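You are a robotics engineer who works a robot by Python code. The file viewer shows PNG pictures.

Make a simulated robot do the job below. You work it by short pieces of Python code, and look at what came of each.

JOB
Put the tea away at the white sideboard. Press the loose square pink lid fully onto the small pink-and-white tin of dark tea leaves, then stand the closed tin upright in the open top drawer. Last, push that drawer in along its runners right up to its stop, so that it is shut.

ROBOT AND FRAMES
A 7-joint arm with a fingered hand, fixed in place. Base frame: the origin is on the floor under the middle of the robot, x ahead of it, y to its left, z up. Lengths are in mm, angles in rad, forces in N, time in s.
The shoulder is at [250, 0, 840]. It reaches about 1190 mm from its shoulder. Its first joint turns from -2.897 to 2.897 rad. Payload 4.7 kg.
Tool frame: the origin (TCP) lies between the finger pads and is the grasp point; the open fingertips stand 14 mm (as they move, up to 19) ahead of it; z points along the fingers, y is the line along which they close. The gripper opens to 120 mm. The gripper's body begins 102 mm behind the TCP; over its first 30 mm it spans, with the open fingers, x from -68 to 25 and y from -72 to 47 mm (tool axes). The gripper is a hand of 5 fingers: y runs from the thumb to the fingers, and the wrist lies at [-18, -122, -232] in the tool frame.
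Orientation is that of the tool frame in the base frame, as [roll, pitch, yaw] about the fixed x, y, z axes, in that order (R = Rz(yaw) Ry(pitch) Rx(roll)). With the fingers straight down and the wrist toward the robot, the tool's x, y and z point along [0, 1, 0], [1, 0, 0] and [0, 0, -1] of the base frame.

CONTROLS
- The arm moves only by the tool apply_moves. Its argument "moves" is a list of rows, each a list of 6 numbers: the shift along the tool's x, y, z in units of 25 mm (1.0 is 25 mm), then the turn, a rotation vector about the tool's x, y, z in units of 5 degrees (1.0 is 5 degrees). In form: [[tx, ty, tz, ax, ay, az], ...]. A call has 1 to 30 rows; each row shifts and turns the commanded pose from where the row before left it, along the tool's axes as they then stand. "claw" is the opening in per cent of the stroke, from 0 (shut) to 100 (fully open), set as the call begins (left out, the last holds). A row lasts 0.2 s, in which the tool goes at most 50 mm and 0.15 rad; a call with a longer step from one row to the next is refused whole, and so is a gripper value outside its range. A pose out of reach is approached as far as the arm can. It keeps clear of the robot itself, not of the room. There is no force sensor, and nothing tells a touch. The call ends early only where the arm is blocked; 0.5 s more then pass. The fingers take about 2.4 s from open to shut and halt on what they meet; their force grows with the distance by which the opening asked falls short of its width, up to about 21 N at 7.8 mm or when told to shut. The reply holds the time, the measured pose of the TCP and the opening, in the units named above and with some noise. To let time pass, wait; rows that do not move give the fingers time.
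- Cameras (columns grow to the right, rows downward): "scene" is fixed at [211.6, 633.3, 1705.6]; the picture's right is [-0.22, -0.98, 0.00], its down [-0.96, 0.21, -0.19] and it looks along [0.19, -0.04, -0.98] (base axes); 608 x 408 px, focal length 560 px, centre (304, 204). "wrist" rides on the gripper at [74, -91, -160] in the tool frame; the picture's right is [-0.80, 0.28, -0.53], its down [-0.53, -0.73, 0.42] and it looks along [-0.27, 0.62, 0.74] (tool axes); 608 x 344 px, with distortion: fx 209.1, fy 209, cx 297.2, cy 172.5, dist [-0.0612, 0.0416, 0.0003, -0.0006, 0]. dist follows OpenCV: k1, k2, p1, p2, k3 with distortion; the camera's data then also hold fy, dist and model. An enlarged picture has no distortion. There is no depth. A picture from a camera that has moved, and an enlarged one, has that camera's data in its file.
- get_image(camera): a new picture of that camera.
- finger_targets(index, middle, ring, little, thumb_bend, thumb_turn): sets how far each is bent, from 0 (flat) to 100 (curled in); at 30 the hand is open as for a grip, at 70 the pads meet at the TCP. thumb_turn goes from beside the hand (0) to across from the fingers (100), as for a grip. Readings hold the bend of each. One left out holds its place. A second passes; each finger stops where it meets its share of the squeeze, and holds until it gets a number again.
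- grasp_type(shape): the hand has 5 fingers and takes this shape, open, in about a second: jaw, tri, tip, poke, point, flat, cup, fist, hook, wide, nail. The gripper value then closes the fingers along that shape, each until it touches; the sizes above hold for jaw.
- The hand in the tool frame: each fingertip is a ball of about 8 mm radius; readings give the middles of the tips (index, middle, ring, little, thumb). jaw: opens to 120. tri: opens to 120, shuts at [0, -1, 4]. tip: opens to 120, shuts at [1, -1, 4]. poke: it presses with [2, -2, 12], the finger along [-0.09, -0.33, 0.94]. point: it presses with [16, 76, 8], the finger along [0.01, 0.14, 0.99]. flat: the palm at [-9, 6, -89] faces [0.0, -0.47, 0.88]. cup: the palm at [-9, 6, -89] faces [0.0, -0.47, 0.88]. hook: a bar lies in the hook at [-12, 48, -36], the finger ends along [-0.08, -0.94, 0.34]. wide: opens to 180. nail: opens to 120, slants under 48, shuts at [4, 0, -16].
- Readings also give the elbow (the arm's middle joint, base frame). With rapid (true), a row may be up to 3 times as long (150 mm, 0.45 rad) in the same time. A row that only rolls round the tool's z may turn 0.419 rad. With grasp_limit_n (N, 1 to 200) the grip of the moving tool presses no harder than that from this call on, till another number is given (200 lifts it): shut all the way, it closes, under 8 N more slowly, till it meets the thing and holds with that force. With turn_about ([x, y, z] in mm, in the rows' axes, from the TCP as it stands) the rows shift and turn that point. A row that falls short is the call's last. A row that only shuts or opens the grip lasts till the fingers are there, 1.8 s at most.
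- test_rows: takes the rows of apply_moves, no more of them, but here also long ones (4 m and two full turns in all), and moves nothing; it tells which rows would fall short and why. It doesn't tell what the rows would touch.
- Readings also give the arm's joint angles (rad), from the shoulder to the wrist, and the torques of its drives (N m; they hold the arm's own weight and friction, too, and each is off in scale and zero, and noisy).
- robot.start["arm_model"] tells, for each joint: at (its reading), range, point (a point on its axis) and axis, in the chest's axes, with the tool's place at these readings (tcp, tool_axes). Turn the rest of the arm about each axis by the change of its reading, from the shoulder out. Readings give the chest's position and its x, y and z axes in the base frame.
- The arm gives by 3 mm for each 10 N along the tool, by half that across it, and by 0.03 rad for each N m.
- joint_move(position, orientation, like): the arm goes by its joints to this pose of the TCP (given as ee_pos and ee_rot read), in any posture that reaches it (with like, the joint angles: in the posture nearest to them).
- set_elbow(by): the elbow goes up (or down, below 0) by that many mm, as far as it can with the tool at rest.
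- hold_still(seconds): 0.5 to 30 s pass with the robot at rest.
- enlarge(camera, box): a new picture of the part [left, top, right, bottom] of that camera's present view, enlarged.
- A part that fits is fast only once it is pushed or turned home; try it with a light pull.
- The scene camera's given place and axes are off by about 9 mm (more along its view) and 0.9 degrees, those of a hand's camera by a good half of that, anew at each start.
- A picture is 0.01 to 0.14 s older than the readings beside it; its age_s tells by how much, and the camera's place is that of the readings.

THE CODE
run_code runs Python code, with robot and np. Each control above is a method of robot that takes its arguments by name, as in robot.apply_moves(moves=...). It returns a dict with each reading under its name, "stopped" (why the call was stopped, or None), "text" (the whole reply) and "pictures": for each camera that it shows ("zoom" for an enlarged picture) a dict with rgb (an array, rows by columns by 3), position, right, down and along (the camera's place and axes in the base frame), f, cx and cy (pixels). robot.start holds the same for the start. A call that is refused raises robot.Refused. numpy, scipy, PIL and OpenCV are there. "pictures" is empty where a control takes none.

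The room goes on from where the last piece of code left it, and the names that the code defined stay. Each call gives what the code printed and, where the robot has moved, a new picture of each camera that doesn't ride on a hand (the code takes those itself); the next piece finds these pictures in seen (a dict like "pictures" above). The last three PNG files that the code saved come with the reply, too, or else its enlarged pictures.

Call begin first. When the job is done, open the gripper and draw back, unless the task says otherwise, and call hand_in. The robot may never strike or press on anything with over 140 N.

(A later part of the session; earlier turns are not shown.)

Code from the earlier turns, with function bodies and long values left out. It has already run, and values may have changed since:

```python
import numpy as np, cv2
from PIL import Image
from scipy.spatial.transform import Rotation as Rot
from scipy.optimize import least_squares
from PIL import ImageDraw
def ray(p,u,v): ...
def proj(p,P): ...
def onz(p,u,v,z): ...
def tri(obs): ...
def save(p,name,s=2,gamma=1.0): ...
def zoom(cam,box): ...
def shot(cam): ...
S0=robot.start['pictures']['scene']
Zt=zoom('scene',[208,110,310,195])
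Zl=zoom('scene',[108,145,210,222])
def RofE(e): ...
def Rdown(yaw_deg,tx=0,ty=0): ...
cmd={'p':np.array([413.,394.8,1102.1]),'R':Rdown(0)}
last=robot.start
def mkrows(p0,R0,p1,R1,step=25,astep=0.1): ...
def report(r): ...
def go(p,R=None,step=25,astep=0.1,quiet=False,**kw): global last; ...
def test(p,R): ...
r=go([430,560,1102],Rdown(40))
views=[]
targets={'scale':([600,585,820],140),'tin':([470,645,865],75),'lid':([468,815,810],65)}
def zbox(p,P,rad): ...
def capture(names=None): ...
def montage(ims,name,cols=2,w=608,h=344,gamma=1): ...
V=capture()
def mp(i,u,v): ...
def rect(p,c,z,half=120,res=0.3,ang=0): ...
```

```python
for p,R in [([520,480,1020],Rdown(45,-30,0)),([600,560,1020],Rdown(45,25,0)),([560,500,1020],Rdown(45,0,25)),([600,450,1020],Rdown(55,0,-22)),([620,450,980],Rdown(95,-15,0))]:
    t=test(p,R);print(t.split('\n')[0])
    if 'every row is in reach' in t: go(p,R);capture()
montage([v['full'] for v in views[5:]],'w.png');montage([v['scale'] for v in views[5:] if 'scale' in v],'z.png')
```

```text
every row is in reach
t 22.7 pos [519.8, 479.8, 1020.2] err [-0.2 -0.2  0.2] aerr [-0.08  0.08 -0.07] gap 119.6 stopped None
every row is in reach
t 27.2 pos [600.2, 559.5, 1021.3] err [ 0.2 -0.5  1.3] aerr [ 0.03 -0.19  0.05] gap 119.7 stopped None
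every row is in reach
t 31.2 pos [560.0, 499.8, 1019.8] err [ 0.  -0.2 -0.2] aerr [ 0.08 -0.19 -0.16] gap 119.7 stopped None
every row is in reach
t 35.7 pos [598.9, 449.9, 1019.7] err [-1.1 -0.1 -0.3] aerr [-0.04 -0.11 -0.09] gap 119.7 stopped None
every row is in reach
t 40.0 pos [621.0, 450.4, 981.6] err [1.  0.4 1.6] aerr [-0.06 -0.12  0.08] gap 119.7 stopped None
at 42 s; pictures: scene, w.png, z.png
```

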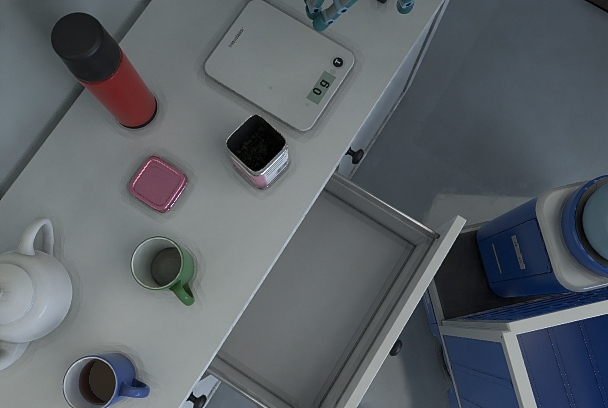

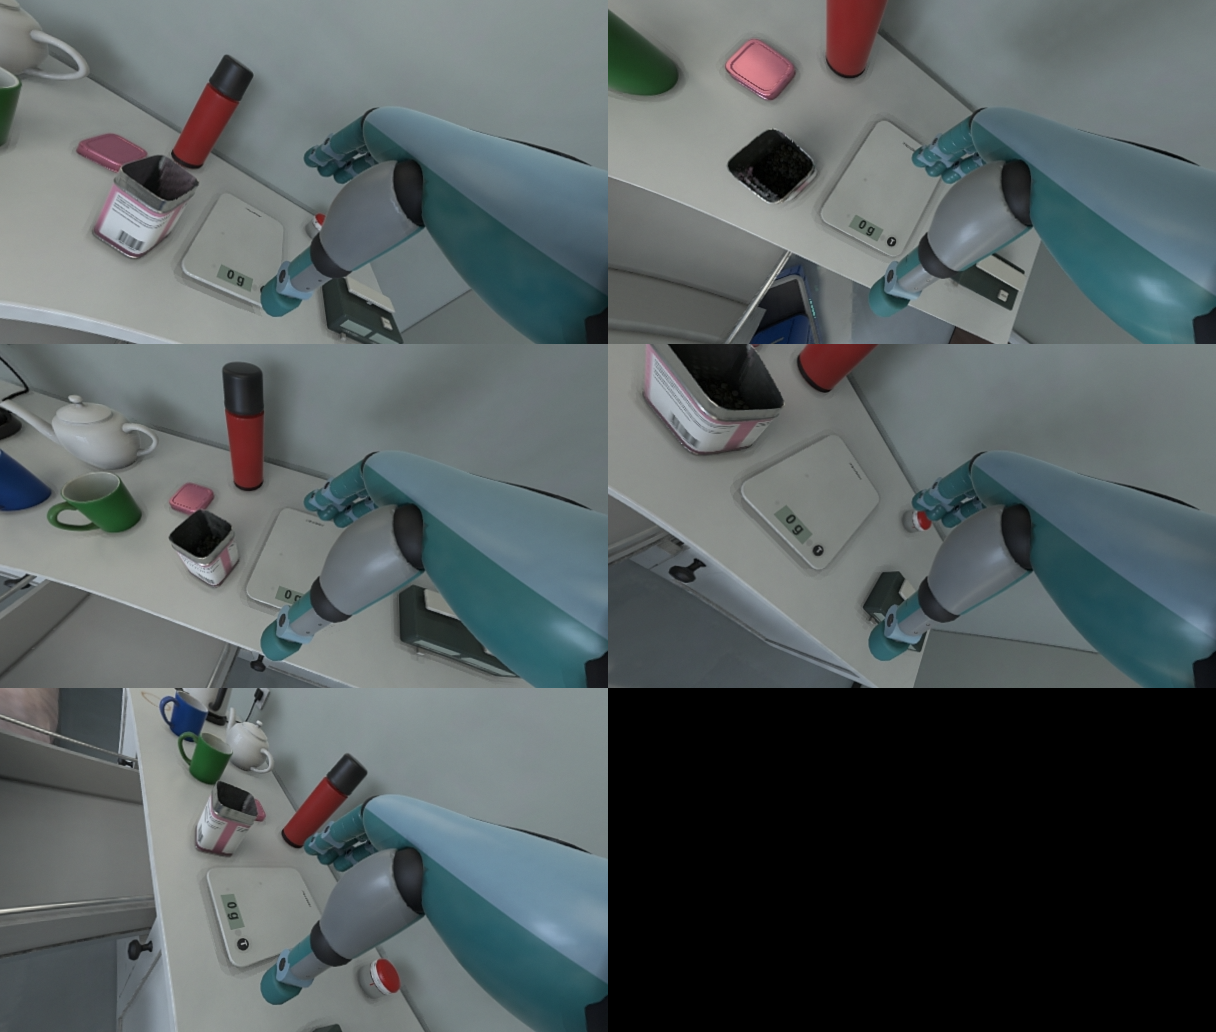

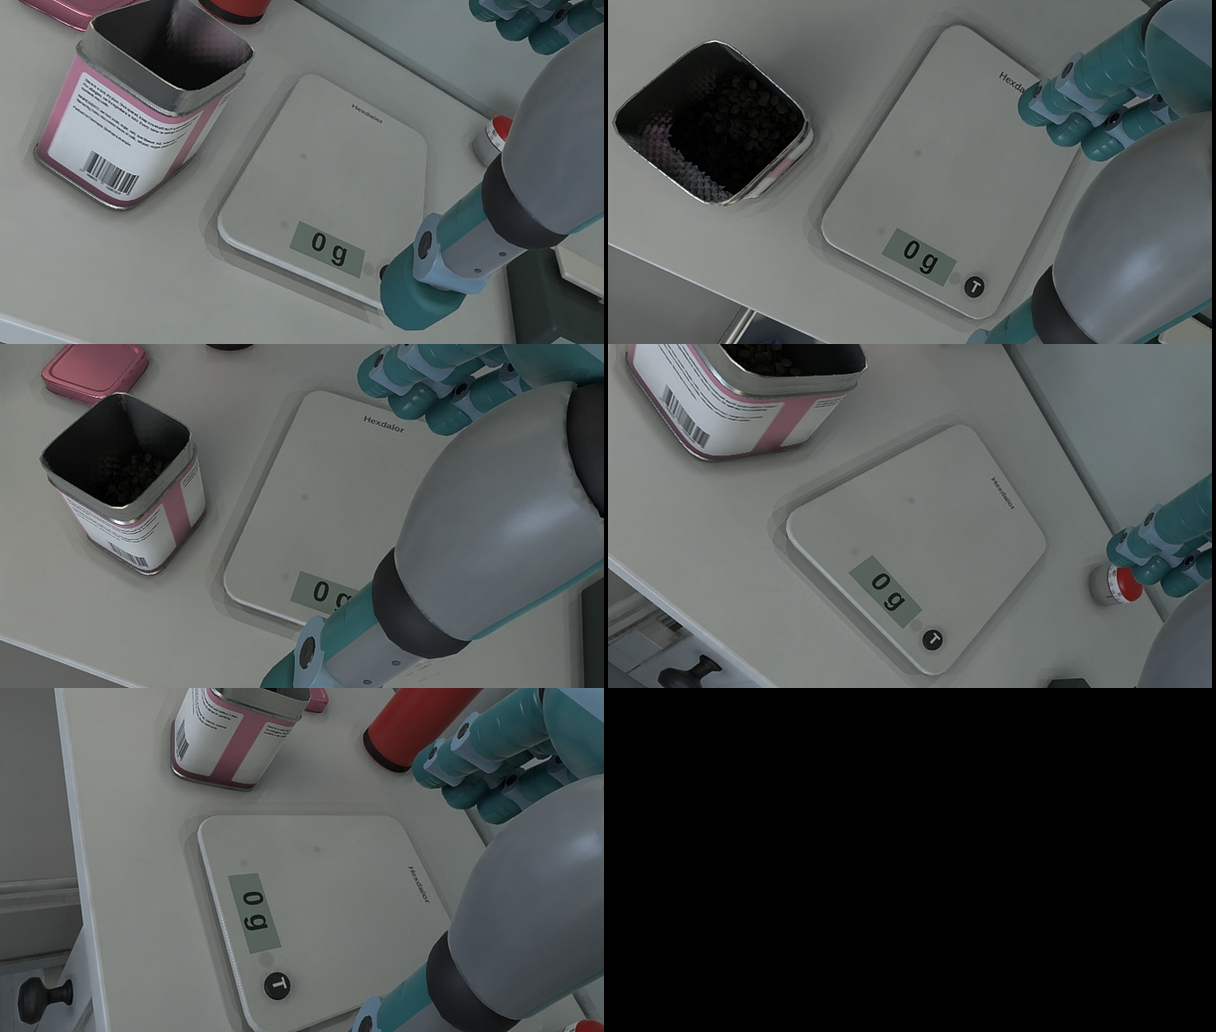

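```python
ZS=827;CS=(620,570);RES=0.25;HALF=130
ref=rect(views[3]['scale'],CS,ZS,HALF,RES)
def w2r(x,y): return ((x-CS[0]+HALF)/RES,(CS[1]-y+HALF)/RES)
def r2w(u,v): return (u*RES-HALF+CS[0],CS[1]+HALF-v*RES)
p3=views[3]['scale']
feat={'speck':(onz(*mp(3,920,500),ZS),7),'T':(onz(*mp(3,907,660),ZS),11),'hex':(onz(*mp(3,1029,496),ZS),17),'zero':(onz(*mp(3,864,584),ZS),9),'dispc':(onz(*mp(3,836,568),ZS),6)}
g=lambda a:cv2.GaussianBlur(cv2.cvtColor(a,cv2.COLOR_RGB2GRAY).astype(np.float32),(0,0),1.5)
G=g(ref)
def match(p,n,srch=10):
    I=g(rect(p,CS,ZS,HALF,RES));P,h=feat[n];u,v=[int(round(a)) for a in w2r(*P[:2])];h=int(h/RES);s=int(srch/RES)
    T=G[v-h:v+h+1,u-h:u+h+1];A=I[max(0,v-h-s):v+h+s+1,max(0,u-h-s):u+h+s+1]
    m=cv2.matchTemplate(A,T,cv2.TM_CCOEFF_NORMED);j,i=np.unravel_index(m.argmax(),m.shape)
    x,y=r2w(max(0,u-h-s)+h+i,max(0,v-h-s)+h+j)
    return m.max(),proj(p,np.array([x,y,ZS]))[0],(x-P[0],y-P[1])
obs=[]
for i,V in enumerate(views):
    out=[]
    for n in feat:
        sc,uv,d=match(V['scale'],n);out.append(f'{n}:{sc:.2f}({d[0]:.1f},{d[1]:.1f})')
        if sc>0.8: obs.append((i,n,uv))
    print(i,*out)
def corr(p,x):
    # x: rotation (cam axes, rad) & translation (cam axes)
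    C=np.stack([p['right'],p['down'],p['along']],1);U,_,Vt=np.linalg.svd(C);C=U@Vt
    C2=C@Rot.from_rotvec(x[:3]).as_matrix();q=dict(p);q['position']=p['position']+C@x[3:6]
    q['right'],q['down'],q['along']=C2[:,0],C2[:,1],C2[:,2];return q
names=list(feat)
def res(x):
    r=[]
    for i,n,uv in obs:
        p=corr(views[i]['scale'],x[:6]);k=names.index(n);P=x[6+3*k:9+3*k]
        o,d=ray(p,*uv);r+=list(np.cross(P-o,d))
    return np.r_[r,x[:3]/0.01*0.3,x[3:6]/5*0.3]
x0=np.r_[np.zeros(6),np.concatenate([feat[n][0] for n in names])]
sol=least_squares(res,x0,loss='soft_l1',f_scale=0.5,x_scale=np.r_[[.01]*3,[5]*(len(x0)-3)])
XW=sol.x[:6];print(np.degrees(XW[:3]),XW[3:]);print(sol.x[6:].reshape(-1,3));rr=res(sol.x)[:-6].reshape(-1,3);print(np.linalg.norm(rr,axis=1).round(1))
J=sol.jac;print('sd',np.sqrt(np.diag(np.linalg.inv(J.T@J)))[:9]*0.3)
```

```text
0 speck:0.98(-1.5,-1.6) T:0.35(0.7,-10.1) hex:0.97(-1.3,-1.6) zero:0.99(-1.3,-2.1) dispc:1.00(-1.4,-1.9)
1 speck:0.97(0.8,-1.1) T:0.96(1.2,-1.3) hex:0.93(0.7,-1.1) zero:1.00(1.0,-1.1) dispc:1.00(0.9,-0.9)
2 speck:0.98(-2.0,-0.1) T:0.94(-2.0,-0.8) hex:0.93(-2.1,-0.3) zero:1.00(-2.3,-0.3) dispc:1.00(-2.4,-0.2)
3 speck:1.00(0.0,-0.1) T:1.00(-0.0,-0.1) hex:1.00(-0.1,-0.1) zero:1.00(-0.0,-0.1) dispc:1.00(-0.1,0.1)
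4 speck:0.97(-0.5,0.7) T:0.86(0.2,-0.6) hex:0.94(-1.1,0.4) zero:0.39(-0.0,0.7) dispc:1.00(-0.4,0.3)
5 speck:0.97(-2.2,-3.3) T:0.52(-2.3,-3.6) hex:0.90(-2.1,-3.6) zero:0.99(-1.8,-3.3) dispc:1.00(-1.9,-3.2)
6 speck:0.97(3.0,1.7) T:0.95(2.5,0.7) hex:0.55(2.7,1.7) zero:0.99(2.7,1.4) dispc:1.00(2.6,1.6)
7 speck:0.97(3.0,-1.6) T:0.45(-4.0,9.9) hex:0.97(3.4,-1.1) zero:1.00(3.2,-1.8) dispc:1.00(3.1,-1.7)
8 speck:0.97(-1.7,1.4) T:0.96(-1.5,1.4) hex:0.92(-1.8,1.2) zero:1.00(-1.8,1.4) dispc:1.00(-1.6,1.8)
9 speck:0.98(0.5,-1.6) T:0.93(0.5,-0.1) hex:0.93(0.7,-1.3) zero:1.00(0.5,-1.1) dispc:1.00(0.4,-0.9)
[ 0.574 -0.015  0.186] [-4.079  6.162  3.67 ]
[[603.385 598.613 820.019]
 [622.761 475.428 821.213]
 [707.509 636.235 820.465]
 [579.699 521.419 820.458]
 [557.903 529.007 820.25 ]]
[0.7 0.3 1.1 1.  1.1 1.  1.2 0.8 1.  1.5 1.5 1.  2.1 2.1 0.6 0.4 0.7 0.6 0.6 0.9 0.8 1.2 0.8 0.8 1.2 0.7 0.9 1.1 0.6 0.5 0.6 1.7 2.3 1.4 1.5 0.3 0.2
 0.3 0.3 0.2 0.2 0.5 0.2 0.1 0.2]
sd [0.001 0.002 0.001 0.65  0.663 0.372 0.278 0.29  0.485]
at 42 s; pictures: none, as the robot has not moved
```

```python
for V in views:
    pos=np.mean([a for a,b in V['reads']],0);R=RofE(V['reads'][-1][1]);p=V['scale']
    print((R.T@(p['position']-pos)).round(2),(R.T@p['along']).round(4),(pos-V['cmd'][0]).round(1),np.degrees(Rot.from_matrix(R@V['cmd'][1].T).as_rotvec()).round(2))
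def blend(V,p,a,b):
    pos=np.mean([a_ for a_,b_ in V['reads']],0);R=RofE(V['reads'][-1][1])
    dR=Rot.from_rotvec(b*Rot.from_matrix(V['cmd'][1]@R.T).as_rotvec()).as_matrix()
    q=dict(p);q['position']=pos+a*(V['cmd'][0]-pos)+dR@(p['position']-pos)
    for k in('right','down','along'):q[k]=dR@p[k]
    return q
for a,b in [(0,0),(1,0),(0,1),(1,1),(.5,.5)]:
    PP=[blend(V,V['scale'],a,b) for V in views]
    def res(x):
        r=[]
        for i,n,uv in obs:
            p=corr(PP[i],x[:6]);k=names.index(n);P=x[6+3*k:9+3*k]
            o,d=ray(p,*uv);r+=list(np.cross(P-o,d))
        return np.r_[r,x[:3]/0.01*0.3,x[3:6]/5*0.3]
    s=least_squares(res,x0,x_scale=np.r_[[.01]*3,[5]*(len(x0)-3)])
    print(a,b,np.degrees(s.x[:3]),s.x[3:9],np.sqrt(np.mean(np.sum(res(s.x)[:-6].reshape(-1,3)**2,1))))
```

```text
[  71.9   -92.55 -158.9 ] [-0.266  0.62   0.738] [ 0.6 -0.4  1.1] [-0.07 -0.1  -0.11]
[  72.56  -91.66 -160.39] [-0.265  0.621  0.738] [ 1.1 -0.7 -0.4] [-0.11 -0.05 -0.11]
[  73.39  -92.54 -159.74] [-0.269  0.621  0.737] [0.1 0.8 0.7] [ 0.16  0.16 -0.12]
[  74.83  -92.83 -159.77] [-0.264  0.62   0.739] [0.5 0.1 0.2] [ 0.28 -0.19 -0.05]
[  72.07  -91.85 -157.78] [-0.266  0.621  0.737] [-1.2 -0.2  1. ] [0.03 0.27 0.09]
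[  72.85  -91.12 -159.83] [-0.265  0.621  0.738] [0.5 0.1 0.4] [-0.12  0.12 -0.07]
[  73.08  -91.85 -158.65] [-0.268  0.62   0.738] [ 0.4 -0.1  0.5] [-0.01 -0.15 -0.07]
[  73.1   -90.46 -162.79] [-0.264  0.62   0.739] [ 0.3 -0.3 -0.5] [ 0.   -0.11 -0.16]
[  73.18  -90.72 -160.08] [-0.266  0.62   0.738] [-1.3 -0.1 -0.4] [-0.09 -0.08 -0.11]
[  74.85  -92.07 -159.96] [-0.266  0.62   0.738] [1.1 0.6 1.2] [-0.18 -0.02  0.02]
0 0 [0.502 0.006 0.264] [ -4.371   5.463   3.699 603.323 599.027 819.989] 0.9852058594792937
1 0 [0.601 0.249 0.228] [ -5.5     6.373   1.656 603.166 598.655 819.523] 1.2319845254103914
0 1 [0.36  0.49  0.277] [ -7.064   4.819   4.113 603.258 598.282 821.576] 0.9487375538398096
1 1 [0.458 0.734 0.238] [ -8.211   5.71    2.082 603.098 597.912 821.11 ] 1.2323025330065063
0.5 0.5 [0.481 0.368 0.252] [ -6.282   5.598   2.878 603.21  598.47  820.544] 0.9937995234566509
at 42 s; pictures: none, as the robot has not moved
```

```python
def rdpose(V):
    pos=np.mean([a for a,b in V['reads']],0);R=Rot.from_euler('xyz',[b for a,b in V['reads']]).mean().as_matrix();return pos,R
Ms=[];ts=[]
for V in views:
    pos,R=rdpose(V);p=V['scale'];C=np.stack([p['right'],p['down'],p['along']],1);Ms.append(R.T@C);ts.append(R.T@(p['position']-pos))
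Mm=Rot.from_matrix(Ms).mean().as_matrix();tm=np.mean(ts,0);print(Mm,tm)
def rigid(p,pos,R):
    q=dict(p);C=R@Mm;q['position']=pos+R@tm;q['right'],q['down'],q['along']=C[:,0],C[:,1],C[:,2];return q
for nm,f in [('read',lambda V:rdpose(V)),('cmd',lambda V:V['cmd']),('readpos,cmdR',lambda V:(rdpose(V)[0],V['cmd'][1])),('cmdpos,readR',lambda V:(V['cmd'][0],rdpose(V)[1]))]:
    PP=[rigid(V['scale'],*f(V)) for V in views]
    s=least_squares(res,x0,x_scale=np.r_[[.01]*3,[5]*(len(x0)-3)])
    print(nm,np.degrees(s.x[:3]),s.x[3:9],np.sqrt(np.mean(np.sum(res(s.x)[:-6].reshape(-1,3)**2,1))))
```

```text
[[-0.804 -0.532 -0.266]
 [ 0.28  -0.733  0.62 ]
 [-0.525  0.424  0.738]] [  73.182  -91.766 -159.789]
read [ 0.274 -0.102  0.246] [ -4.271   2.34    2.9   603.904 601.648 817.513] 0.7967932450005119
cmd [0.24  0.629 0.229] [ -8.159   2.66    1.26  603.68  600.522 818.675] 0.5025240878143283
readpos,cmdR [0.131 0.387 0.26 ] [ -7.016   1.695   3.323 603.84  600.888 819.146] 0.7915066653360545
cmdpos,readR [0.383 0.139 0.217] [ -5.395   3.325   0.824 603.747 601.28  817.043] 0.42856444277027217
at 42 s; pictures: none, as the robot has not moved
```

```python
def bpose(V,a,b):
    pos,R=rdpose(V);pc,Rc=V['cmd']
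    return pc+a*(pos-pc),Rot.from_rotvec(b*Rot.from_matrix(R@Rc.T).as_rotvec()).as_matrix()@Rc
for a,b in [(0,.5),(0,.75),(.25,.5),(.25,.75),(.25,1),(.4,.6)]:
    PP=[rigid(V['scale'],*bpose(V,a,b)) for V in views]
    s=least_squares(res,x0,x_scale=np.r_[[.01]*3,[5]*(len(x0)-3)])
    print(a,b,np.degrees(s.x[:3]),s.x[3:9],np.sqrt(np.mean(np.sum(res(s.x)[:-6].reshape(-1,3)**2,1))))
AB=(0.15,0.65)
PP=[rigid(V['scale'],*bpose(V,*AB)) for V in views]
s=least_squares(res,x0,x_scale=np.r_[[.01]*3,[5]*(len(x0)-3)]);XW=s.x[:6];FP={n:s.x[6+3*k:9+3*k] for k,n in enumerate(names)};print(XW,FP)
def cal(V,key): return corr(rigid(V[key],*bpose(V,*AB)),XW)
def toolcam(p): return corr(rigid(p,np.zeros(3),np.eye(3)),XW)
def draw(p,curves,name=None,s=2,gamma=1,pts=()):
    a=p['rgb']
    if gamma!=1: a=(255*(a/255.)**gamma).astype(np.uint8)
    im=Image.fromarray(a).resize((a.shape[1]*s,a.shape[0]*s),Image.LANCZOS);d=ImageDraw.Draw(im)
    for c,col in curves:
        uv=(proj(p,c)+0.5)*s-0.5;d.line([tuple(x) for x in uv],fill=col,width=1)
    for c,col in pts:
        for u,v in (proj(p,c)+0.5)*s-0.5: d.ellipse([u-1.5,v-1.5,u+1.5,v+1.5],fill=col)
    if name: im.save(name)
    return np.array(im)
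def ball(p,c,r):
    c=np.array(c,float);d=c-p['position'];d/=np.linalg.norm(d);a=np.cross(d,[0.3,0.5,0.8]);a/=np.linalg.norm(a);b=np.cross(d,a);t=np.linspace(0,2*np.pi,40)
    return c+r*(np.outer(np.cos(t),a)+np.outer(np.sin(t),b))
zf=zoom('wrist',[290,120,390,200]);zt=zoom('wrist',[240,245,340,325])
ims=[]
for q in(zf,zt):
    tc=toolcam(q);t0=rigid(q,np.zeros(3),np.eye(3))
    ims.append(draw(tc,[(ball(tc,c,8),'yellow') for c in last['fingertips']],s=1))
montage(ims,'z.png',2,608,486)
```

```text
0 0.5 [0.311 0.384 0.223] [ -6.783   2.992   1.035 603.712 600.902 817.853] 0.387796510040026
0 0.75 [0.347 0.262 0.22 ] [ -6.09    3.158   0.928 603.729 601.091 817.447] 0.3871003868967617
0.25 0.5 [0.285 0.323 0.231] [ -6.492   2.754   1.55  603.752 600.994 817.971] 0.3515239478692096
0.25 0.75 [0.321 0.201 0.228] [ -5.8     2.919   1.444 603.769 601.183 817.564] 0.3573704592818096
0.25 1 [0.357 0.078 0.225] [ -5.106   3.084   1.341 603.786 601.373 817.161] 0.4078195209180451
0.4 0.6 [0.283 0.238 0.234] [ -6.044   2.675   1.818 603.782 601.125 817.878] 0.3842746825210444
[ 0.006  0.005  0.004 -6.193  2.949  1.28 ] {'speck': array([603.746, 601.071, 817.68 ]), 'T': array([622.719, 476.425, 819.68 ]), 'hex': array([709.19 , 638.439, 818.681]), 'zero': array([579.322, 523.187, 817.943]), 'dispc': array([557.287, 530.842, 817.963])}
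at 42 s; pictures: z.png
```

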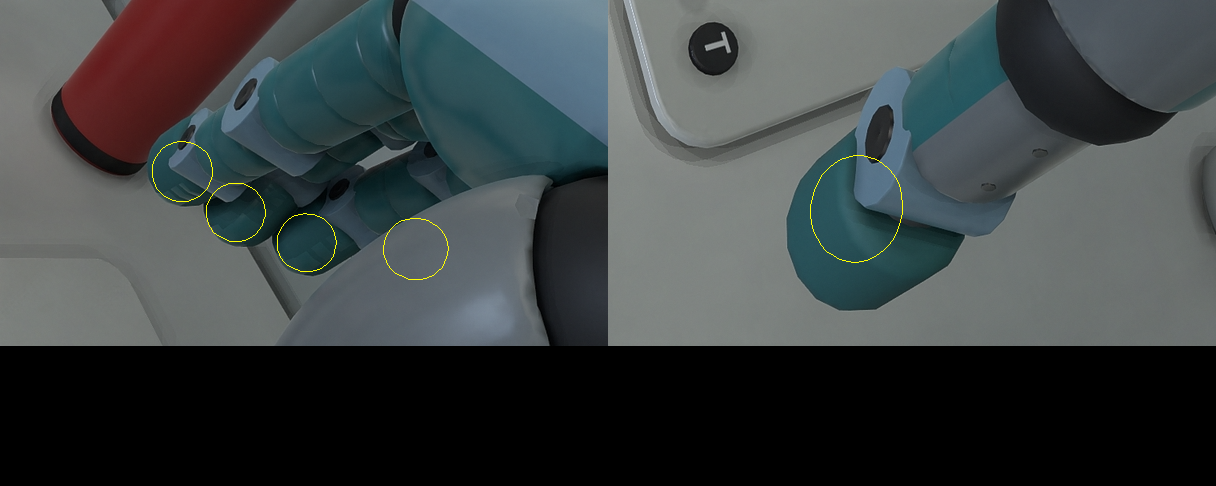

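```python
from scipy.ndimage import map_coordinates,gaussian_filter
def rsq(cx,cy,z,yaw,a,r,n=8,b=None,ns=10):
    b=a if b is None else b
    pts=[]
    for k,(sx,sy) in enumerate([(1,1),(-1,1),(-1,-1),(1,-1)]):
        t=np.linspace(0,np.pi/2,n)+k*np.pi/2
        arc=np.stack([sx*(a-r)+r*np.cos(t),sy*(b-r)+r*np.sin(t)],1);pts.append(arc)
    out=[]
    for k in range(4):
        out.append(pts[k]);p0=pts[k][-1];p1=pts[(k+1)%4][0]
        out.append(p0+np.outer(np.linspace(0,1,ns+2)[1:-1],p1-p0))
    P=np.vstack(out);c,s=np.cos(np.radians(yaw)),np.sin(np.radians(yaw))
    return np.stack([cx+c*P[:,0]-s*P[:,1],cy+s*P[:,0]+c*P[:,1],np.full(len(P),z)],1)
cl=lambda c:np.vstack([c,c[:1]])
def tp(i,u,v,key='tin',idx=None):
    V=views[i];k=i if idx is None else idx;p=cal(V,key);H,Wd=p['rgb'].shape[:2];s=min(608/Wd,344/H)
    return (p,(u-(k%2)*608)/s,(v-(k//2)*344)/s)
print(tri([tp(0,360,39),tp(1,928,38),tp(2,325,412),tp(4,355,737)]))
def darkcontour(p):
    gr=cv2.GaussianBlur(p['rgb'].max(2),(0,0),1)
    m=(gr<62).astype(np.uint8);m=cv2.morphologyEx(m,cv2.MORPH_OPEN,np.ones((5,5),np.uint8))
    cs,_=cv2.findContours(m,cv2.RETR_EXTERNAL,cv2.CHAIN_APPROX_NONE);c=max(cs,key=cv2.contourArea);return c[:,0,:].astype(float)
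def sdf(P,cx,cy,yaw,a,r,b=None):
    b=a if b is None else b
    c,s=np.cos(np.radians(yaw)),np.sin(np.radians(yaw));x=P[:,0]-cx;y=P[:,1]-cy
    qx=abs(c*x+s*y)-(a-r);qy=abs(-s*x+c*y)-(b-r)
    return np.hypot(np.maximum(qx,0),np.maximum(qy,0))+np.minimum(np.maximum(qx,qy),0)-r
def backz(p,uv,z):
    d=p['along']+np.outer((uv[:,0]-p['cx'])/p['f'],p['right'])+np.outer((uv[:,1]-p['cy'])/p['f'],p['down'])
    return p['position']+d*((z-p['position'][2])/d[:,2])[:,None]
ti=[0,1,2,3,4,6,7]
TC=[(cal(views[i],'tin'),darkcontour(views[i]['tin'])[::6]) for i in ti]
f=lambda x:np.concatenate([sdf(backz(p,c,x[2]),x[0],x[1],x[3],x[4],x[5],x[6]) for p,c in TC])
s=least_squares(f,[475,640,900,37,36,10,36],loss='cauchy',f_scale=2);s=least_squares(f,s.x,loss='cauchy',f_scale=0.5);T=s.x;print(T,np.median(abs(s.fun)))
montage([draw(cal(views[i],'tin'),[(cl(rsq(*T[:6],b=T[6])),'lime')],s=1) for i in ti+[5]],'z.png')
```

```text
(array([487.15 , 653.155, 955.321]), [25.4, 6.1, 41.6, 14.7])
[481.361 643.848 911.621  33.743  35.41   14.501  35.699] 0.18572394281577687
at 42 s; pictures: z.png
```

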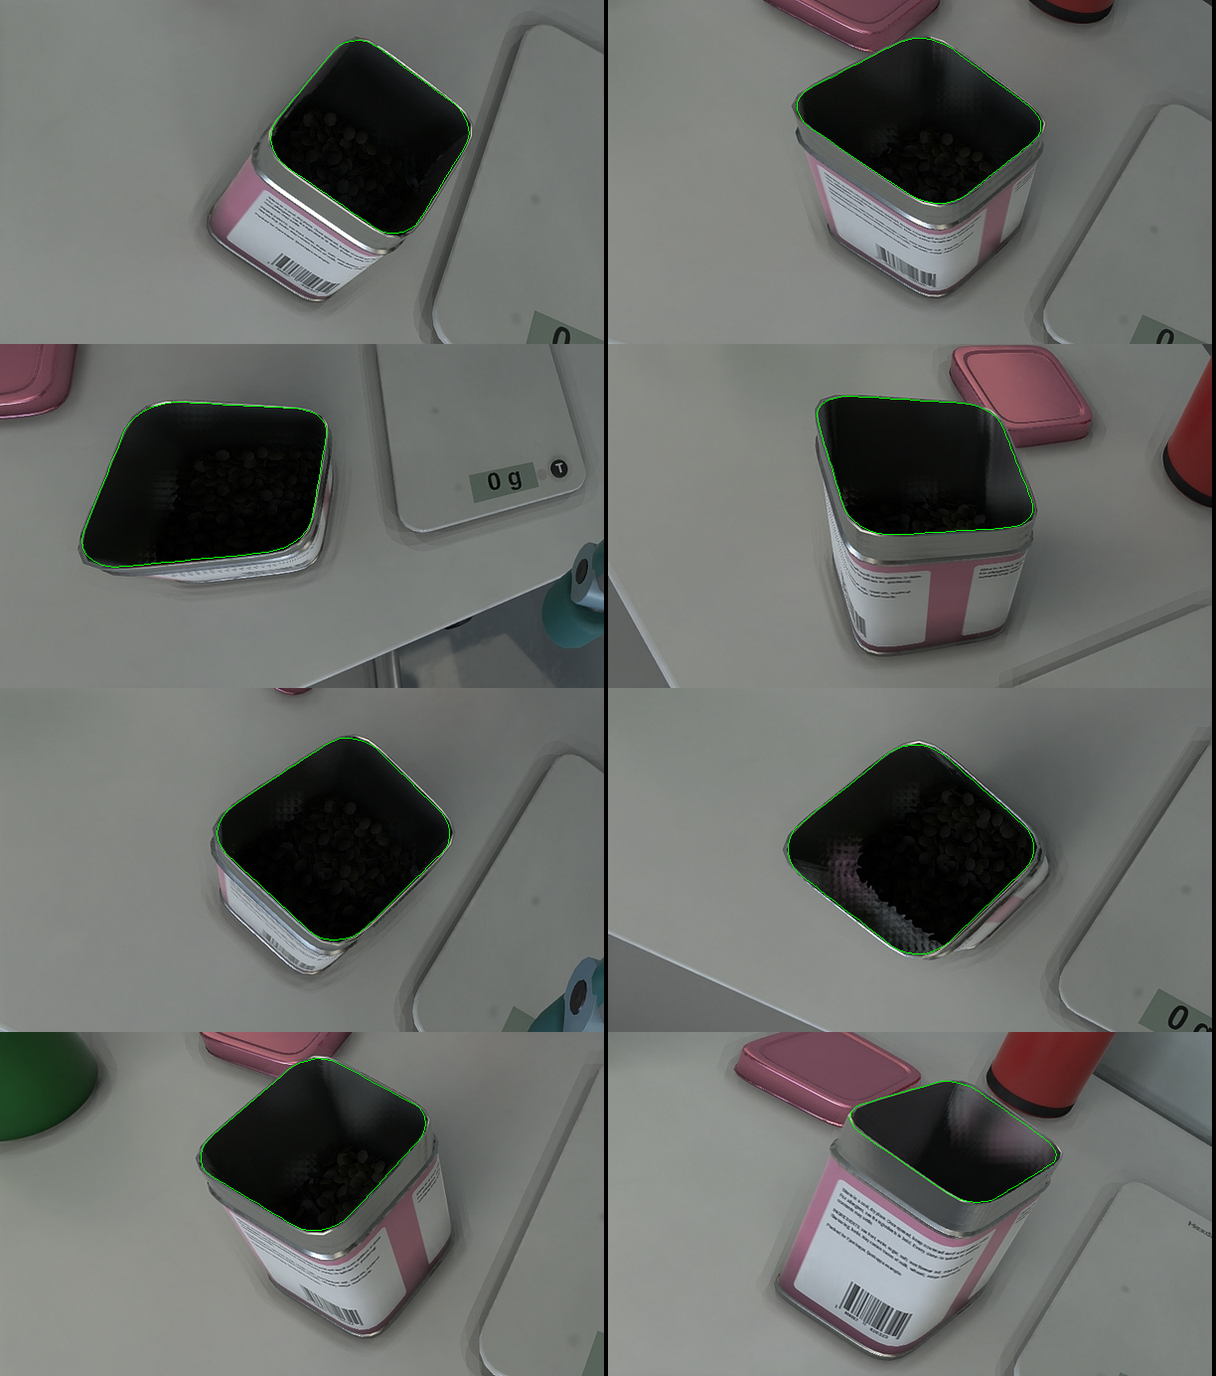

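```python
def pinkmask(p):
    a=cv2.GaussianBlur(p['rgb'].astype(np.float32),(0,0),0.8)
    m=((a[...,0]-a[...,1])>0.14*a[...,0]+3)&(a[...,2]>0.42*a[...,0])
    return cv2.morphologyEx(m.astype(np.uint8),cv2.MORPH_OPEN,np.ones((3,3),np.uint8))
def pinkcontour(p,P):
    m=pinkmask(p);cs,_=cv2.findContours(m,cv2.RETR_EXTERNAL,cv2.CHAIN_APPROX_NONE);uv=proj(p,np.array(P,float))[0]
    c=max(cs,key=lambda c:cv2.pointPolygonTest(c,(float(uv[0]),float(uv[1])),True));return c[:,0,:].astype(float)
from scipy.spatial import ConvexHull
def hulldist(p,P3,uv):
    q=proj(p,P3);h=ConvexHull(q);d=(uv@h.equations[:,:2].T+h.equations[:,2]).max(1)
    return d*((P3.mean(0)-p['position'])@p['along'])/p['f']
def lidmodel(x): # cx,cy,zb,yaw,a,r,h
    return np.vstack([rsq(x[0],x[1],x[2],x[3],x[4],x[5],ns=0),rsq(x[0],x[1],x[2]+x[6]-1.2,x[3],x[4],x[5],ns=0),rsq(x[0],x[1],x[2]+x[6],x[3],x[4]-1.2,x[5]-1.2,ns=0)])
li=[i for i,V in enumerate(views) if 'lid' in V and i not in(9,)];print(li)
LC=[(cal(views[i],'lid'),pinkcontour(cal(views[i],'lid'),[478,815,812])[::5]) for i in li]
f=lambda x:np.concatenate([hulldist(p,lidmodel(x),c) for p,c in LC])
s=least_squares(f,[478,815,800,45,38,15,14],loss='cauchy',f_scale=2,diff_step=1e-5);s=least_squares(f,s.x,loss='cauchy',f_scale=0.5,diff_step=1e-5);L=s.x;print(L,np.median(abs(s.fun)))
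montage([draw(p,[(cl(rsq(L[0],L[1],L[2],*L[3:6])),'lime'),(cl(rsq(L[0],L[1],L[2]+L[6],L[3],L[4]-1.2,L[5]-1.2)),'cyan')],s=1) for p,c in LC],'z.png')
# scene calibration
SZ=zoom('scene',[195,0,375,135]);sobs={n:match(SZ,n,35) for n in ['zero','T','dispc','hex']};print({n:(round(float(v[0]),2),np.round(v[2],1)) for n,v in sobs.items()})
cT=darkcontour(Zt)[::6];cL=pinkcontour(Zl,onz(S0,157,183,815))[::6]
def fs(x):
    r=[]
    for n,v in sobs.items():
        if v[0]>0.8:
            o,d=ray(corr(SZ,x),*v[1]);r+=list(np.cross(FP[n]-o,d)*5)
    return np.r_[r,sdf(backz(corr(Zt,x),cT,T[2]),T[0],T[1],T[3],T[4],T[5],T[6]),hulldist(corr(Zl,x),lidmodel(L),cL),x[:3]/0.015,x[3:]/10]
s=least_squares(fs,np.zeros(6),x_scale=[.01]*3+[5]*3,loss='soft_l1');XS=s.x;print(np.degrees(XS[:3]),XS[3:],s.fun[:12]/5,np.median(abs(s.fun)))
```

```text
[0, 1, 3, 4, 5, 6, 7]
[481.976 820.929 799.227  44.839  38.141  15.213  18.004] 0.23736395652852338
{'zero': (0.99, array([-21.3,  12.7])), 'T': (0.96, array([-22. ,  13.4])), 'dispc': (1.0, array([-20.9,  12.6])), 'hex': (0.91, array([-24.6,  10.7]))}
[ 0.533 -0.08   0.454] [  5.011  -4.568 -18.464] [ 0.147 -0.015  0.061 -0.052  0.058 -0.033  0.19  -0.01   0.073 -0.265 -0.269 -0.149] 0.18248896031057882
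at 42 s; pictures: z.png
```

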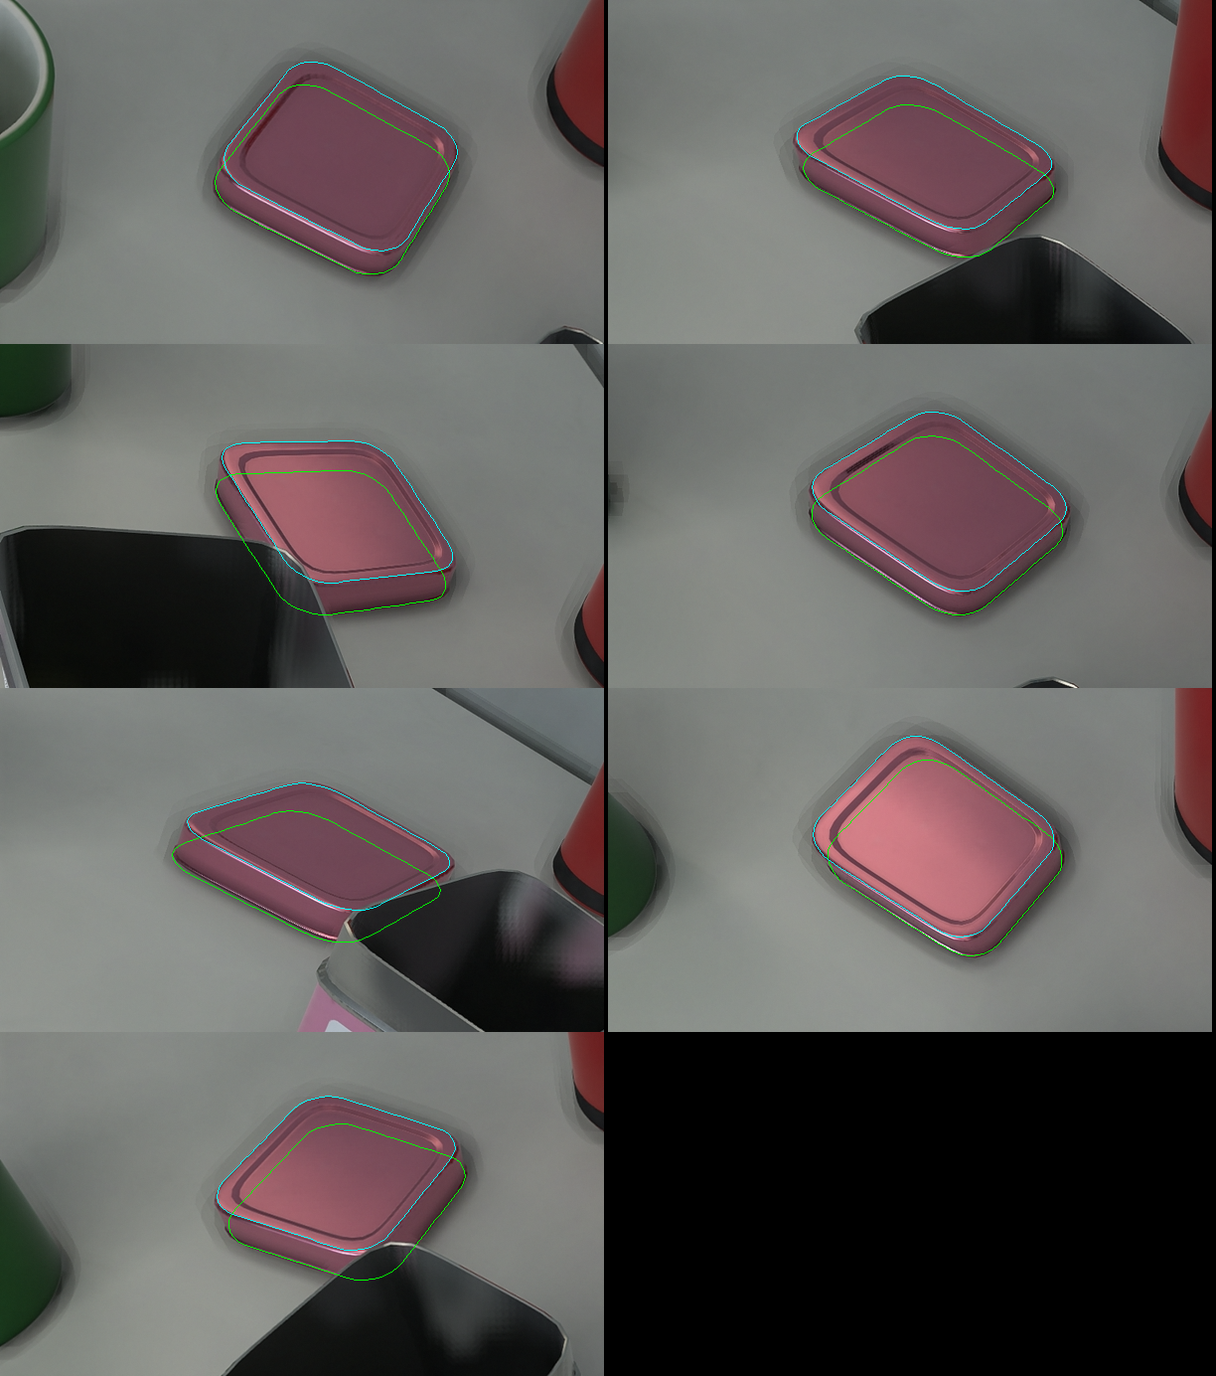

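```python
sc=lambda p:corr(p,XS)
SC=sc(S0)
def circ(x,y,z,r):
    t=np.linspace(0,2*np.pi,50);return np.stack([x+r*np.cos(t),y+r*np.sin(t),np.full(50,z)],1)
F0=cal(views[0],'full');F7=cal(views[7],'full')
print('thermos top',tri([(SC,76.5,35),(F0,596/2,110/2),(F7,243,368-344)]))
print('mug rim',tri([(SC,156.5,263),(F0,240/2,240/2),(F7,93,489-344)]))
for uv in [(156,107),(137,127.5),(122,123),(152,120)]: print(onz(SC,*uv,801))
print('edge',onz(SC,440,8,799),onz(SC,190,390,799))
zz=zoom('scene',[30,0,330,200]);zc=sc(zz)
draw(zc,[(circ(622,832,800,35),'lime'),(circ(622,832,1050,35),'lime'),(cl(rsq(T[0],T[1],799,T[3],37.5,15)),'cyan')],'z.png')
zd=zoom('scene',[180,140,500,408]);save(zd,'z2.png',2,0.8);print(zd['rgb'].shape)
```

```text
thermos top (array([ 624.734,  837.124, 1062.092]), [1.0, 2.4, 2.1])
mug rim (array([336.441, 826.967, 890.216]), [2.5, 3.0, 3.0])
[621.    802.277 801.   ]
[591.328 840.787 801.   ]
[605.241 864.816 801.   ]
[599.006 813.136 801.   ]
edge [693.945 267.986 799.   ] [143.369 831.214 799.   ]
(408, 608, 3)
at 42 s; pictures: z.png, z2.png
```

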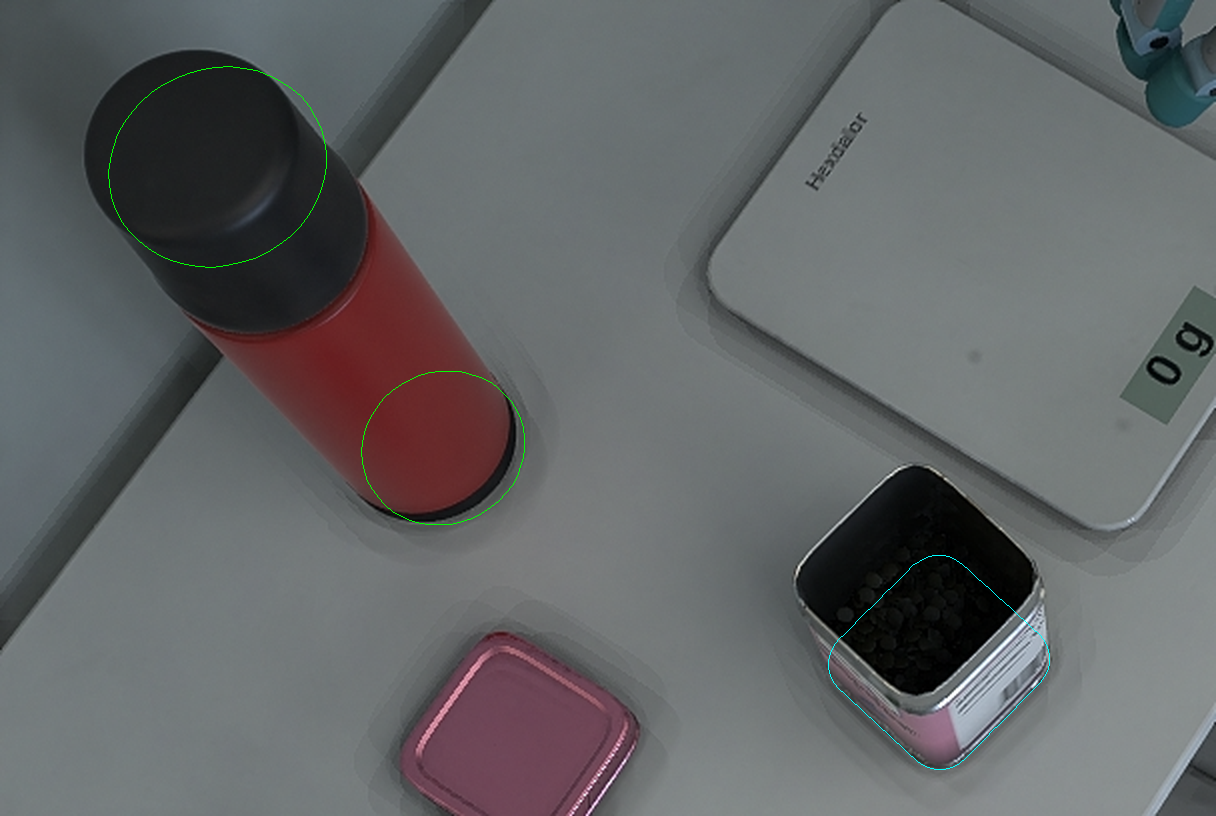

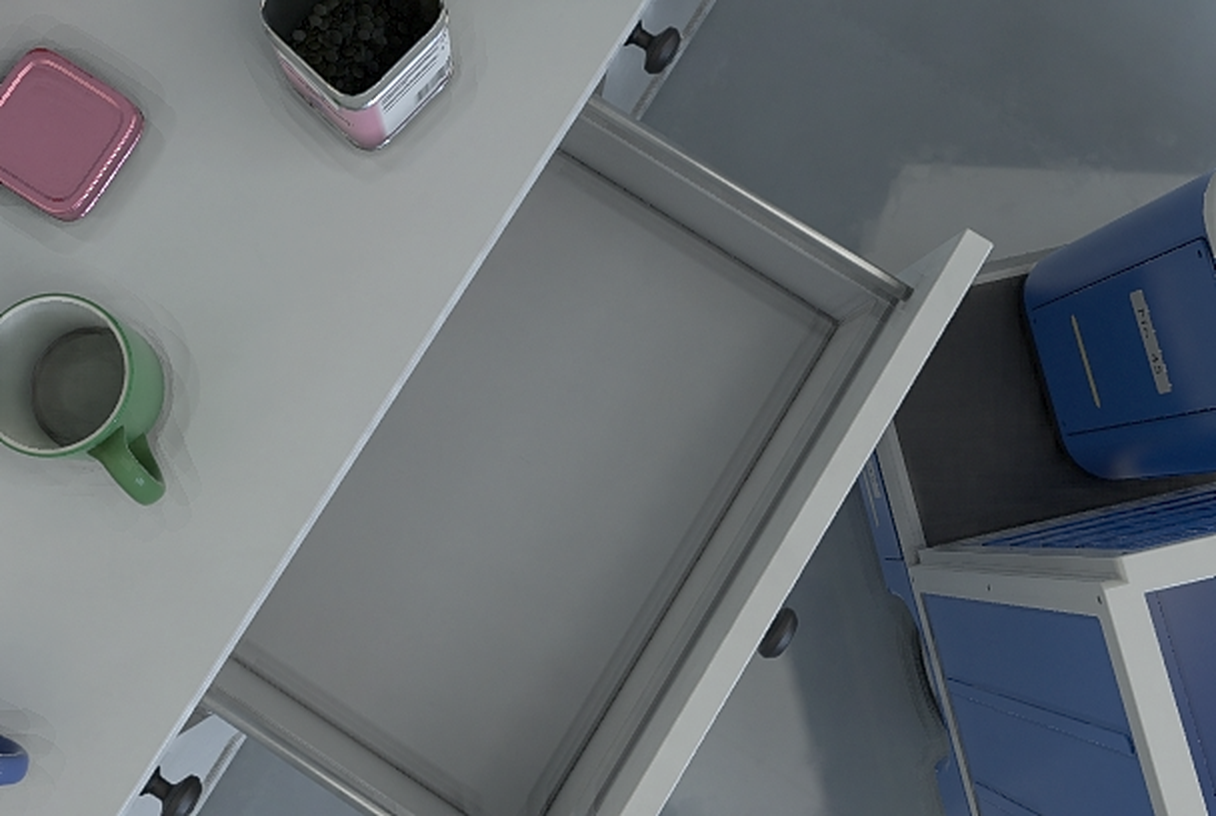

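```python
go([520,560,1040],Rdown(44.8))
Z6=[[0,0,0,0,0,0]]
def claw(v,n=1,**kw):
    global last
    last=robot.apply_moves(moves=Z6*n,claw=v,**kw);print('claw',v,'gap',last['finger_gap'],'bend',last['bend'],'tips',last['fingertips']);return last
for v in (90,80,70,63,55): claw(v)
r=robot.grasp_type(shape='tri');print(r['fingertips'],r['bend'])
for v in (80,63): claw(v)
save(shot('wrist'),'w.png')
```

```text
t 44.5 pos [521.7, 560.4, 1040.8] err [1.7 0.4 0.8] aerr [-0.22 -0.35 -0.15] gap 119.7 stopped None
claw 90 gap 108.1 bend [34.0, 34.0, 34.0, 35.0, 34.0, 98.0] tips [[7.1, 62.4, 4.8], [-12.9, 62.0, 5.4], [-32.8, 63.4, 0.3], [-50.8, 61.4, -18.9], [0.1, -63.0, 3.1]]
claw 80 gap 96.5 bend [38.0, 38.0, 38.0, 41.0, 38.0, 98.0] tips [[6.9, 56.7, 5.0], [-12.2, 55.8, 5.2], [-33.4, 57.1, -0.3], [-50.3, 53.8, -15.8], [-0.5, -57.0, 4.0]]
claw 70 gap 81.6 bend [42.0, 43.0, 42.0, 44.0, 43.0, 99.0] tips [[5.9, 50.1, 4.7], [-13.0, 50.3, 5.3], [-32.1, 51.0, 0.8], [-50.1, 49.5, -14.1], [-0.3, -47.8, 3.8]]
claw 63 gap 76.1 bend [44.0, 45.0, 44.0, 45.0, 45.0, 99.0] tips [[6.8, 46.5, 5.1], [-12.6, 45.9, 5.3], [-31.4, 47.1, -0.5], [-49.8, 47.1, -14.0], [-0.9, -46.9, 3.4]]
claw 55 gap 65.4 bend [48.0, 48.0, 48.0, 48.0, 49.0, 100.0] tips [[7.5, 41.8, 4.9], [-13.1, 41.5, 5.6], [-31.6, 43.2, 0.1], [-51.3, 43.1, -14.0], [0.0, -41.7, 4.6]]
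[[9.8, 67.7, 3.9], [-11.4, 67.8, 5.7], [-29.0, -8.2, -62.0], [-43.6, -9.7, -69.1], [-0.7, -68.1, 3.5]] [31.0, 30.0, 94.0, 94.0, 33.0, 98.0]
claw 80 gap 94.5 bend [38.0, 38.0, 95.0, 96.0, 39.0, 98.0] tips [[10.4, 56.5, 4.5], [-11.4, 56.2, 3.9], [-30.2, -9.0, -65.7], [-42.3, -9.2, -73.3], [-0.4, -55.9, 3.1]]
claw 63 gap 74.5 bend [45.0, 45.0, 95.0, 96.0, 46.0, 99.0] tips [[9.3, 46.5, 4.5], [-11.3, 45.9, 4.4], [-30.4, -8.5, -66.3], [-43.5, -9.3, -73.1], [0.4, -46.9, 3.1]]
at 54 s; pictures: scene, w.png
```

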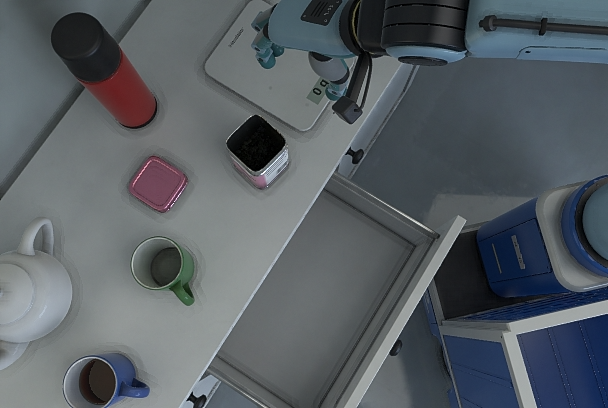

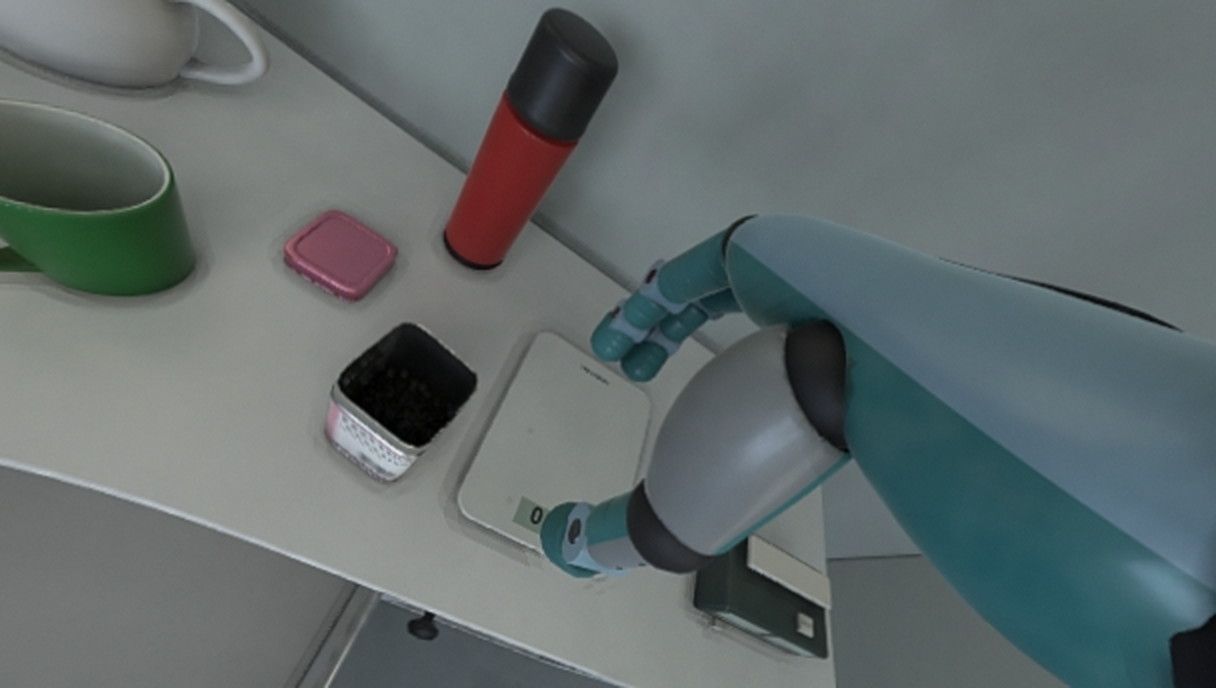

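```python
claw(84)
targets['lid']=([482,821,808],62);targets['tin']=([481,644,890],70)
go([470,720,1020],Rdown(44.8));capture(['lid','tin'])
go([482,821,1000]);capture(['lid'])
go([482,821,900]);V=capture(['lid'])
def fitlid(Vs,L0,P=None):
    LC=[(cal(V,'lid'),pinkcontour(cal(V,'lid'),L0[:3]+[0,0,10])[::5]) for V in Vs]
    f=lambda x:np.concatenate([hulldist(p,lidmodel(x),c) for p,c in LC])
    s=least_squares(f,L0,loss='cauchy',f_scale=0.5,diff_step=1e-5);return s.x,np.median(abs(s.fun))
L2,m=fitlid([views[i] for i in li]+views[-3:],L);print(L2,m)
montage([draw(cal(V,'lid'),[(cl(rsq(L2[0],L2[1],L2[2],*L2[3:6])),'lime'),(cl(rsq(L2[0],L2[1],L2[2]+L2[6],L2[3],L2[4]-1.2,L2[5]-1.2)),'cyan')],s=1) for V in views[-3:]]+[V['full']],'z.png')
```

```text
claw 84 gap 100.3 bend [36.0, 36.0, 95.0, 96.0, 37.0, 98.0] tips [[10.2, 59.1, 5.1], [-11.7, 59.5, 4.1], [-30.4, -8.5, -66.3], [-43.4, -10.5, -72.9], [-0.3, -59.8, 3.6]]
t 56.5 pos [470.6, 720.0, 1018.2] err [ 0.6  0.  -1.8] aerr [-0.31 -0.26 -0.21] gap 101.0 stopped None
t 60.1 pos [482.5, 821.4, 999.5] err [ 0.5  0.4 -0.5] aerr [-0.19 -0.14 -0.04] gap 101.0 stopped None
t 63.5 pos [481.2, 821.0, 901.7] err [-0.8  0.   1.7] aerr [-0.06 -0.1  -0.04] gap 101.0 stopped None
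[481.796 821.148 798.852  44.757  38.185  15.203  17.921] 0.3665839749557013
at 66 s; pictures: scene, z.png
```

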